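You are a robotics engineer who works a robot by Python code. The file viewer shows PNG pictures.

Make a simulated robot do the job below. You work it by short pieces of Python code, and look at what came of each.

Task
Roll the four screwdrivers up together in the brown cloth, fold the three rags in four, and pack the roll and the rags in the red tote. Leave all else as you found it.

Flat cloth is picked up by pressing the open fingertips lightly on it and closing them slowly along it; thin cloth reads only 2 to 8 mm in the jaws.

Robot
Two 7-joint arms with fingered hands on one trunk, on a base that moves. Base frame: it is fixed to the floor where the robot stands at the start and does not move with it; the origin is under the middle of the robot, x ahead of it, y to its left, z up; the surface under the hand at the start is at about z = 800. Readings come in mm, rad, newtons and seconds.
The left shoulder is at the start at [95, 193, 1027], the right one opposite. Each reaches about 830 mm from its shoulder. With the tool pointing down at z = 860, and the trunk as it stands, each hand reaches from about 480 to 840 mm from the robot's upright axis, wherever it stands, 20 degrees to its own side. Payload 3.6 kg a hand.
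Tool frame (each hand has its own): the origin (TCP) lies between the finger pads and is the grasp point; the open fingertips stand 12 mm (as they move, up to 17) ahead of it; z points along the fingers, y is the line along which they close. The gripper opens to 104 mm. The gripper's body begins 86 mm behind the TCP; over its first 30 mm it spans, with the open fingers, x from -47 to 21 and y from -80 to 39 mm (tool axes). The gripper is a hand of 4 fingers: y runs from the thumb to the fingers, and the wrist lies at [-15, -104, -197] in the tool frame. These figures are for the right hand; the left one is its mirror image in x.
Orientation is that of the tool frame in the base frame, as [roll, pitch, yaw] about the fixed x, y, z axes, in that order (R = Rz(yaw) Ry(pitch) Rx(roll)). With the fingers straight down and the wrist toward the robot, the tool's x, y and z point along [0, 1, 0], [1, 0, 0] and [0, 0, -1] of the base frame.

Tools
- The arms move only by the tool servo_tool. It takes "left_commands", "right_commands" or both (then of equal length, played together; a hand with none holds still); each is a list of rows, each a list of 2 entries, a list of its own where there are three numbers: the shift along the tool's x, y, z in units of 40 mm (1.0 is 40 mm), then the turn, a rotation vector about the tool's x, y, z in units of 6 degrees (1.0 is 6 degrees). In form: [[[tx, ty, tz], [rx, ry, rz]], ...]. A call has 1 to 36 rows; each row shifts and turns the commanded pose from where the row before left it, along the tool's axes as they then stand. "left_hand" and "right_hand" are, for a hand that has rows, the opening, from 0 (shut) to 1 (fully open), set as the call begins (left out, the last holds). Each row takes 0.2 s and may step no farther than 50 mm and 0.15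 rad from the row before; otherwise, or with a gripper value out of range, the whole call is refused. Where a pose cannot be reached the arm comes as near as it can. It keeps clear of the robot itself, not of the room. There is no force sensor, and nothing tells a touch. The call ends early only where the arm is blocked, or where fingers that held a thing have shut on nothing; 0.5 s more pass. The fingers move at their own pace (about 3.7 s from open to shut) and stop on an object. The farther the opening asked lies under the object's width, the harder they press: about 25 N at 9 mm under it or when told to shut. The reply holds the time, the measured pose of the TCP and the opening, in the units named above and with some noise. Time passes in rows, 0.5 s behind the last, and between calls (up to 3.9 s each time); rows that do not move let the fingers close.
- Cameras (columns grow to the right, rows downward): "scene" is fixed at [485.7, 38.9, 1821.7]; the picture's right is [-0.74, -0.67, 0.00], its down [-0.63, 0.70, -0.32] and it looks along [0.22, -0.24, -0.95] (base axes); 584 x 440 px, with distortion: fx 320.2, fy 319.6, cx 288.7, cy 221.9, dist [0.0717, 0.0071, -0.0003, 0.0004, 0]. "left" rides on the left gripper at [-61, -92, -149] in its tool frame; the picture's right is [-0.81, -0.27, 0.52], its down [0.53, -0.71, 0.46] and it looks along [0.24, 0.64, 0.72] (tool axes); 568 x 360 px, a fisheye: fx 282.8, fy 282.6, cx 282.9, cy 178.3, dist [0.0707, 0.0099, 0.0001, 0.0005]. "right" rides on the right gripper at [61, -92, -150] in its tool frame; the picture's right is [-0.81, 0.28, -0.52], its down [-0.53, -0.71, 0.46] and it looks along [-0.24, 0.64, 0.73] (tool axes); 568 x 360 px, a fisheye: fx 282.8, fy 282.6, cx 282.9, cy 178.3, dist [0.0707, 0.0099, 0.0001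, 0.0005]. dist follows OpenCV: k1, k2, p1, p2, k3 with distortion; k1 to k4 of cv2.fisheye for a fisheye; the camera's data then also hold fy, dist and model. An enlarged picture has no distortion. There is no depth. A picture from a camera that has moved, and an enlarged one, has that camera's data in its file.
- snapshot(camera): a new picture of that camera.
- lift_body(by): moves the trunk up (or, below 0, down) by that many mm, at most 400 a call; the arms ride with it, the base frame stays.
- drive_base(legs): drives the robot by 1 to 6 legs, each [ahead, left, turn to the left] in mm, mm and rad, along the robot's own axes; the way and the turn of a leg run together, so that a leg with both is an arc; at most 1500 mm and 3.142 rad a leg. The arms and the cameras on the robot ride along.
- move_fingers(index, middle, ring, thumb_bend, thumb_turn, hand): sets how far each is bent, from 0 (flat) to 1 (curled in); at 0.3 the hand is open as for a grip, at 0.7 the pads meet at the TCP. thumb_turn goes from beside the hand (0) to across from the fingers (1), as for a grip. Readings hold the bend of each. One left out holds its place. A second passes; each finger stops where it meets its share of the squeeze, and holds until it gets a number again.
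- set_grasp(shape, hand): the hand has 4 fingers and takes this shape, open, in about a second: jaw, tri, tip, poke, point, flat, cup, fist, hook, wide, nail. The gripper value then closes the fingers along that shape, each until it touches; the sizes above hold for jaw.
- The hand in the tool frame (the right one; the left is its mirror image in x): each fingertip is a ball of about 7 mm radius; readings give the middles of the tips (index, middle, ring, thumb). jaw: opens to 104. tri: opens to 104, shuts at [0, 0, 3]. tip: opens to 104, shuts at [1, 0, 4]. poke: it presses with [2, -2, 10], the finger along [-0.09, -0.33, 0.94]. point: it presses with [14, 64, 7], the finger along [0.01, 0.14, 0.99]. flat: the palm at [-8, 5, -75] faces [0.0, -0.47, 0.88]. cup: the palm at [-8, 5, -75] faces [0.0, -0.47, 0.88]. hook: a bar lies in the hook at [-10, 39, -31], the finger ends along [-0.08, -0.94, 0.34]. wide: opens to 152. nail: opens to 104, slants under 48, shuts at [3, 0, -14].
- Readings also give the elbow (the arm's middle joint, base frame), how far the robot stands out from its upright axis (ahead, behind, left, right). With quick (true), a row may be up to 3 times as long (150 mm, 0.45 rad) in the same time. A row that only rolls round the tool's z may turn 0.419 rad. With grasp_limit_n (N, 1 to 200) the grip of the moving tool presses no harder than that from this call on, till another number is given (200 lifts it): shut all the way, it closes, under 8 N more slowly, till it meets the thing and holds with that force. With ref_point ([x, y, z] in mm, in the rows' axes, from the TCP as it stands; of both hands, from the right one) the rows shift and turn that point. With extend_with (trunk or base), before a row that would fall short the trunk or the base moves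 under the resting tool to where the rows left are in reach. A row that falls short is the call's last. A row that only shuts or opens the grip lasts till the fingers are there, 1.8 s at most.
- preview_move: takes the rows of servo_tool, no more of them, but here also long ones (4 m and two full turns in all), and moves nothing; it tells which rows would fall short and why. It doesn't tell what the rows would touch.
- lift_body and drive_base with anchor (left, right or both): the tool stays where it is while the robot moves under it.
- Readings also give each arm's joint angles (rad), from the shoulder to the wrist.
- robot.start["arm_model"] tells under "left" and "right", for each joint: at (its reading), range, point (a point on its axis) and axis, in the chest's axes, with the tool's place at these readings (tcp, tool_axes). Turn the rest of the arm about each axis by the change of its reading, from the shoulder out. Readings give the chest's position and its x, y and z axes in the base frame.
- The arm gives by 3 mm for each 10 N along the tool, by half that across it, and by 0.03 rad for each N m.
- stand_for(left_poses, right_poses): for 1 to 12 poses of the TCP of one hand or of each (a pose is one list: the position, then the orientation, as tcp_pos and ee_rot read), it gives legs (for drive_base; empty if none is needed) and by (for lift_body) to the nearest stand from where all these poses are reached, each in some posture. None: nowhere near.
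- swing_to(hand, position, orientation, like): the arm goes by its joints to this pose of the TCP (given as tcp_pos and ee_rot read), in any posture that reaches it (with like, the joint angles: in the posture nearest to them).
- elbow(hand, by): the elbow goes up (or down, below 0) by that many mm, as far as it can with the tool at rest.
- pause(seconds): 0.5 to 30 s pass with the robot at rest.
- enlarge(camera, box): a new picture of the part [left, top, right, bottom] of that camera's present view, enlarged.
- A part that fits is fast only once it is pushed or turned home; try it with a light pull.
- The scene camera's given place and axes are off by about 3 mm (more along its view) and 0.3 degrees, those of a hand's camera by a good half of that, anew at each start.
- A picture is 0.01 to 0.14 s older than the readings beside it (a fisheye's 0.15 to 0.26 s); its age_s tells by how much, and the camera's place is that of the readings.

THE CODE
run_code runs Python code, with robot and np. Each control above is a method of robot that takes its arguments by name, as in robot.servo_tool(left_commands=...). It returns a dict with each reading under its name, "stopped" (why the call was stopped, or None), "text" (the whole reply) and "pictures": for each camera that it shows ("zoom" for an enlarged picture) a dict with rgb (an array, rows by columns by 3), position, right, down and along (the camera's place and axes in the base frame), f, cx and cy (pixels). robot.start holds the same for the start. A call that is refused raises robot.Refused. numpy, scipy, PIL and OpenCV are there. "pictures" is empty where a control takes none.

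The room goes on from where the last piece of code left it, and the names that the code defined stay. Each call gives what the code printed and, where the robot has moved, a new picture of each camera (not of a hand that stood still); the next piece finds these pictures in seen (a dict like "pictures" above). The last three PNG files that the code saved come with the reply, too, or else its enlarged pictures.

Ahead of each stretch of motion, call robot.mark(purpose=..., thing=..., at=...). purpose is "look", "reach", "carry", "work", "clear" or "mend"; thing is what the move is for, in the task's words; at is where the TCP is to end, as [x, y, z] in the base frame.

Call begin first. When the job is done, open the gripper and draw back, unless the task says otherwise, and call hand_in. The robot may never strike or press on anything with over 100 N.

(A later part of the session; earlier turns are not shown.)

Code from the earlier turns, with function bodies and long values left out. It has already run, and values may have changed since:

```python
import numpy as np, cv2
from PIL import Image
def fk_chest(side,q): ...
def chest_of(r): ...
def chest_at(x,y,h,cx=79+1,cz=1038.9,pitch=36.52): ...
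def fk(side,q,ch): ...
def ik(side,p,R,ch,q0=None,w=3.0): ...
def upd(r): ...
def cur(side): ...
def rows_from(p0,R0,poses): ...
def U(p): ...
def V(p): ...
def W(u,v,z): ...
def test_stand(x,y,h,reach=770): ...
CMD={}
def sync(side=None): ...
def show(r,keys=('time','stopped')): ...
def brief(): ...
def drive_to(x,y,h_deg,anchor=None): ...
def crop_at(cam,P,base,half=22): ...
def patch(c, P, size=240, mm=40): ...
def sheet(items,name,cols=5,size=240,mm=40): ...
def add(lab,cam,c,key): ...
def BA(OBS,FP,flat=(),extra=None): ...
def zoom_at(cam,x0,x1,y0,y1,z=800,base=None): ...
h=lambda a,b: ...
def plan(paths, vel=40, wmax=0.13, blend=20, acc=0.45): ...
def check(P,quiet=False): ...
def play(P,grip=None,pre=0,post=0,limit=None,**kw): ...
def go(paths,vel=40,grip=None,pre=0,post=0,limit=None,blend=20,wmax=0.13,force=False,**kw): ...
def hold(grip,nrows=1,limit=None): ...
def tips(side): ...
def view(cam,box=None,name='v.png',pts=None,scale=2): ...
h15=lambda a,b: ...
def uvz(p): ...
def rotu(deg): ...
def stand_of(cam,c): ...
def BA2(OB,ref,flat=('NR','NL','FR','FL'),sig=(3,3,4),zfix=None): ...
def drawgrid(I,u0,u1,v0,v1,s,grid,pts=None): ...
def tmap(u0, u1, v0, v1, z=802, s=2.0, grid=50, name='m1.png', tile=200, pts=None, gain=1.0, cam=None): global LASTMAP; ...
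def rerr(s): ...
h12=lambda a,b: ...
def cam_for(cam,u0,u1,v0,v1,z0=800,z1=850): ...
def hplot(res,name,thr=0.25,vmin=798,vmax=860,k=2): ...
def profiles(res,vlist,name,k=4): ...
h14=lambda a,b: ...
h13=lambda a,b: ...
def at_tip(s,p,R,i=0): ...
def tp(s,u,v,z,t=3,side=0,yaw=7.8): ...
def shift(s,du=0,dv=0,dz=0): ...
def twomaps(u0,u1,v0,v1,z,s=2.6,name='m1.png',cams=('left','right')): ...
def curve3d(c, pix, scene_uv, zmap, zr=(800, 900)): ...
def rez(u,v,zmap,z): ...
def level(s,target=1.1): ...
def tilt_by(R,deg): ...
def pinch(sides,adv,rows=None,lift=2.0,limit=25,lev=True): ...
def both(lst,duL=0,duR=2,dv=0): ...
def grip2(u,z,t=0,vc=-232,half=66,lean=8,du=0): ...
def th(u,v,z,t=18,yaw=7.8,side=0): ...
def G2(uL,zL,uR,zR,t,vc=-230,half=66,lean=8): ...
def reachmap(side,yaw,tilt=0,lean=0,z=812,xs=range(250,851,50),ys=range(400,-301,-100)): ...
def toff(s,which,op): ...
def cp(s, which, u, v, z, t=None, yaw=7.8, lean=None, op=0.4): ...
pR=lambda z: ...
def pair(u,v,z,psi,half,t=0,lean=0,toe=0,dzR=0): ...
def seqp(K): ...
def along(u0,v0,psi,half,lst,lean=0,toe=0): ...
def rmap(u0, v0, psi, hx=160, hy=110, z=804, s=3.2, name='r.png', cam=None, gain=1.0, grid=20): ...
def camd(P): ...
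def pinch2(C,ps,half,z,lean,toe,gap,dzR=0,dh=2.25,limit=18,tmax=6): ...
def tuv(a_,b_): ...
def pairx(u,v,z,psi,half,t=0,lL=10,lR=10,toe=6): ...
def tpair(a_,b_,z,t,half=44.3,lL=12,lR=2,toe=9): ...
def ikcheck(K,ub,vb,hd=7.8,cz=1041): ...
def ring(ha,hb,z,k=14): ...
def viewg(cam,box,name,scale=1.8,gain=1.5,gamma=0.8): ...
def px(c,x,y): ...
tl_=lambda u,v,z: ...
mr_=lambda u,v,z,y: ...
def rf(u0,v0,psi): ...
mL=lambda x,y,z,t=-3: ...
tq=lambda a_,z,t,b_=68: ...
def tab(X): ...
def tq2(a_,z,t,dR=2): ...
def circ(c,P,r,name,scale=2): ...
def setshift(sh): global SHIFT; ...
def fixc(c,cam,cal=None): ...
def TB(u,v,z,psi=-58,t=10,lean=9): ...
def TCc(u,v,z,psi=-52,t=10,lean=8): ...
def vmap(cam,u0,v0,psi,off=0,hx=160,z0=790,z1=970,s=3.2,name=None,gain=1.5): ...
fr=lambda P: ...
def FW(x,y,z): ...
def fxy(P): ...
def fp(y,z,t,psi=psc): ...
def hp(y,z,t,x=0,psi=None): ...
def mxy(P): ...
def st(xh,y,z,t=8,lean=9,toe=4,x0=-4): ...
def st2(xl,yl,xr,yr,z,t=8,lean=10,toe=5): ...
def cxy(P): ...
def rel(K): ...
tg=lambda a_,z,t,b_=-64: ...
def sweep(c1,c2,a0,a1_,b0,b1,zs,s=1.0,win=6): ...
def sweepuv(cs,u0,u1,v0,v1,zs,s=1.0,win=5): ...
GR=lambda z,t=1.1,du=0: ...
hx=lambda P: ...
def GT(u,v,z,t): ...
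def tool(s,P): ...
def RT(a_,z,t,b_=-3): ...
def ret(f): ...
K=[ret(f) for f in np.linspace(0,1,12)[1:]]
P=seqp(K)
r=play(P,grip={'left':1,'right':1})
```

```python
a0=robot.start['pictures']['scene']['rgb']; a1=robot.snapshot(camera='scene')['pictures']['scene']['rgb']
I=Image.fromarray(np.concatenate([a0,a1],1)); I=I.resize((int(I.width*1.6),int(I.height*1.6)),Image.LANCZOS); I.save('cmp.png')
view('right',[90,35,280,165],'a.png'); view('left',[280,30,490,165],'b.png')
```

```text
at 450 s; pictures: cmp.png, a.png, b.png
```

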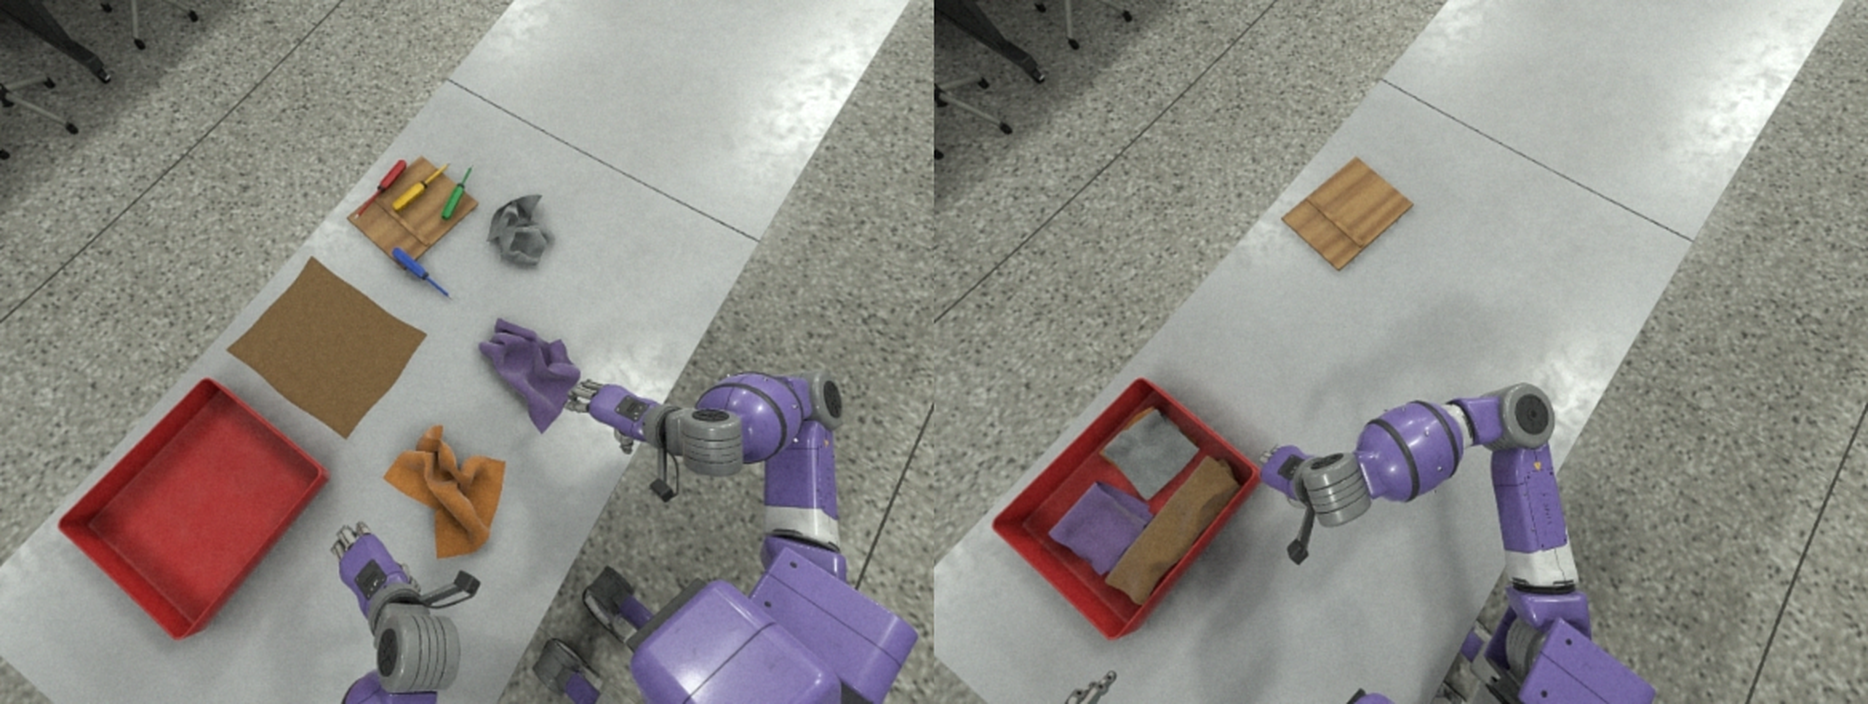

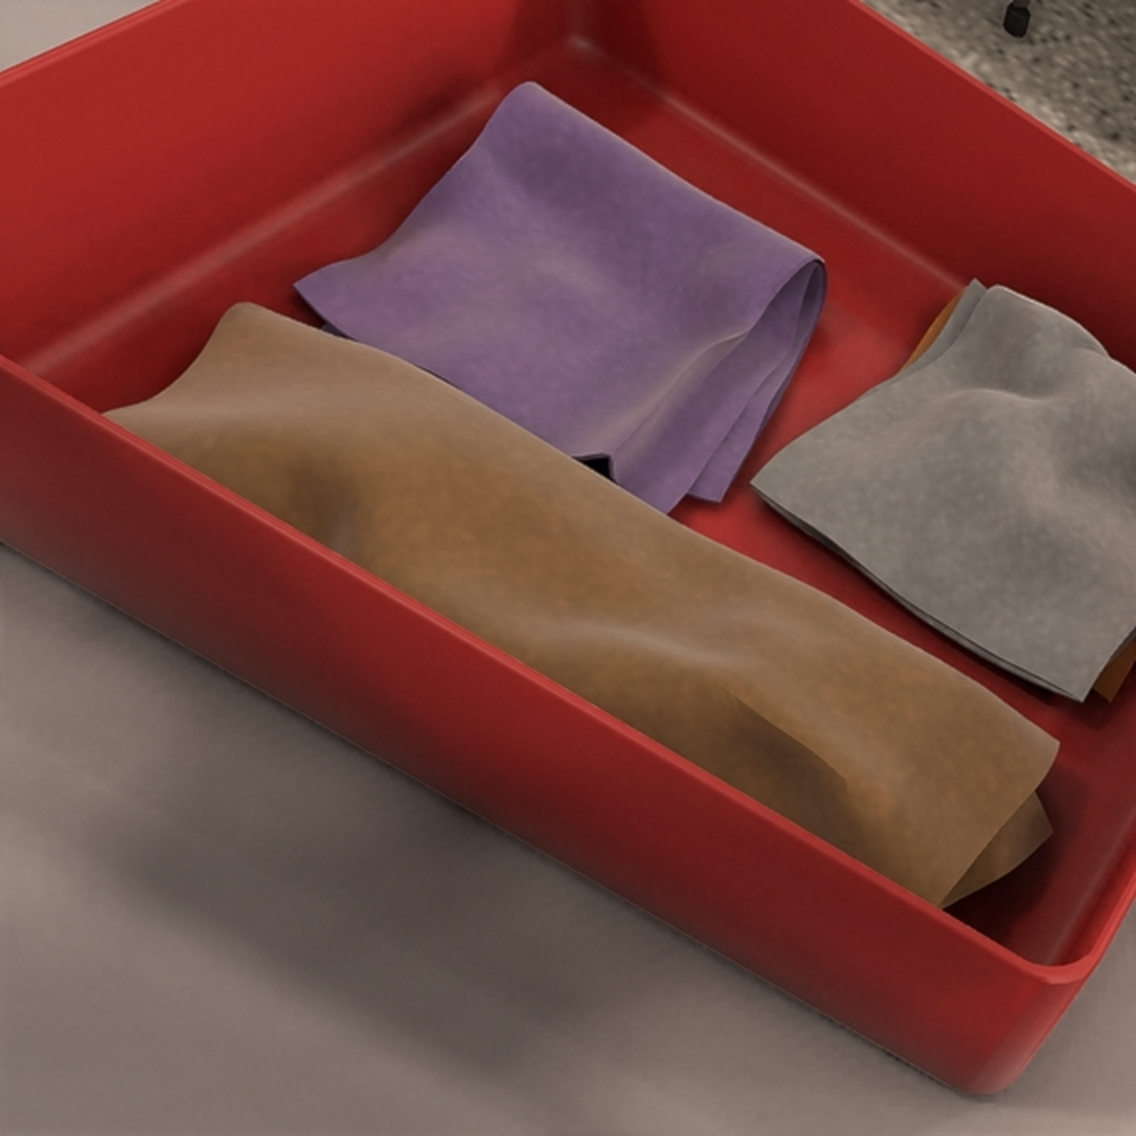

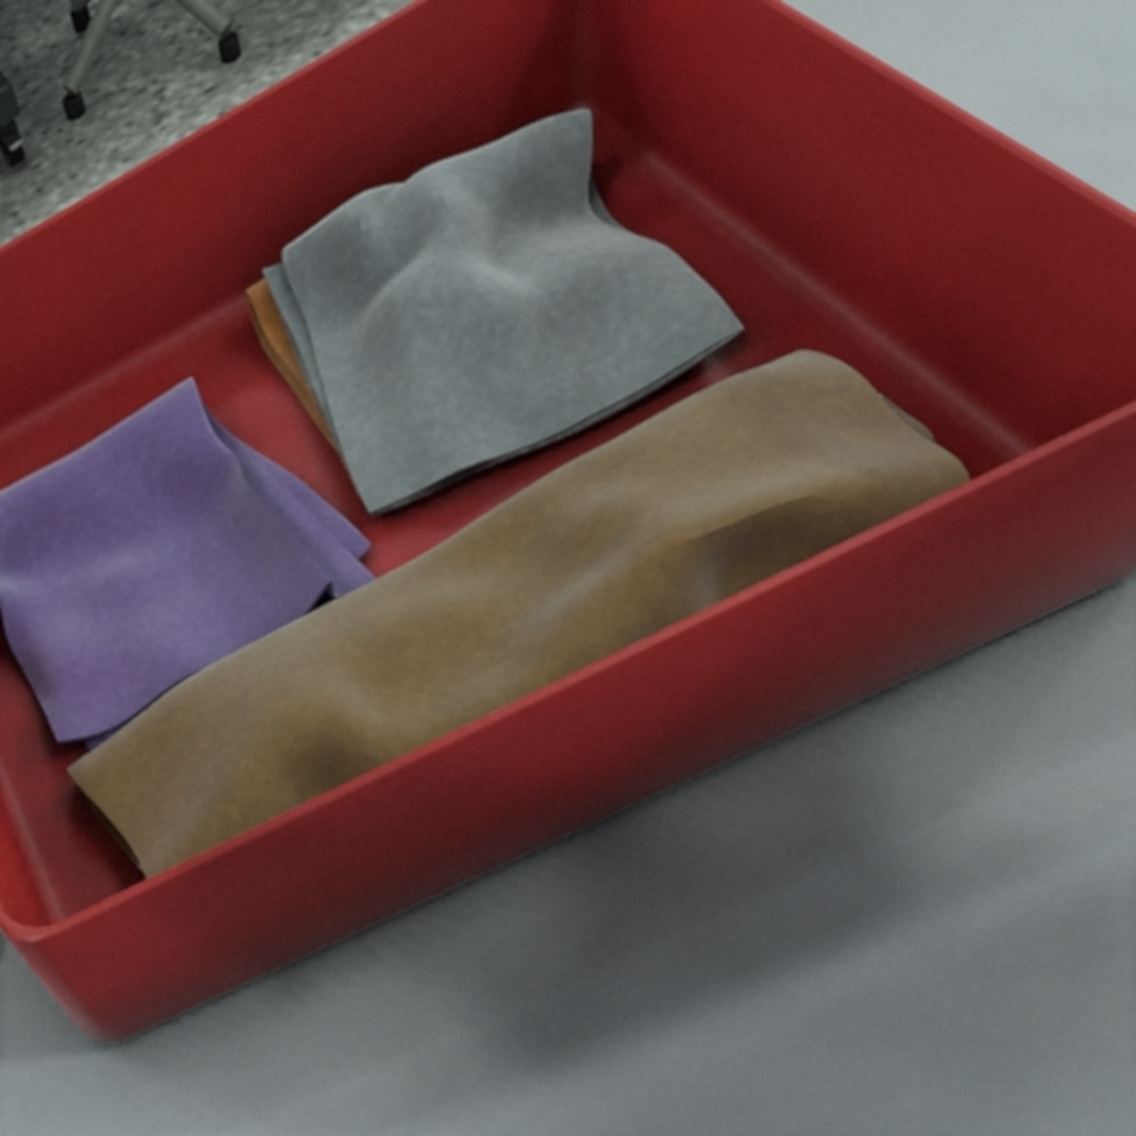

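Request:
hand_in()

```text
Handed in.
```

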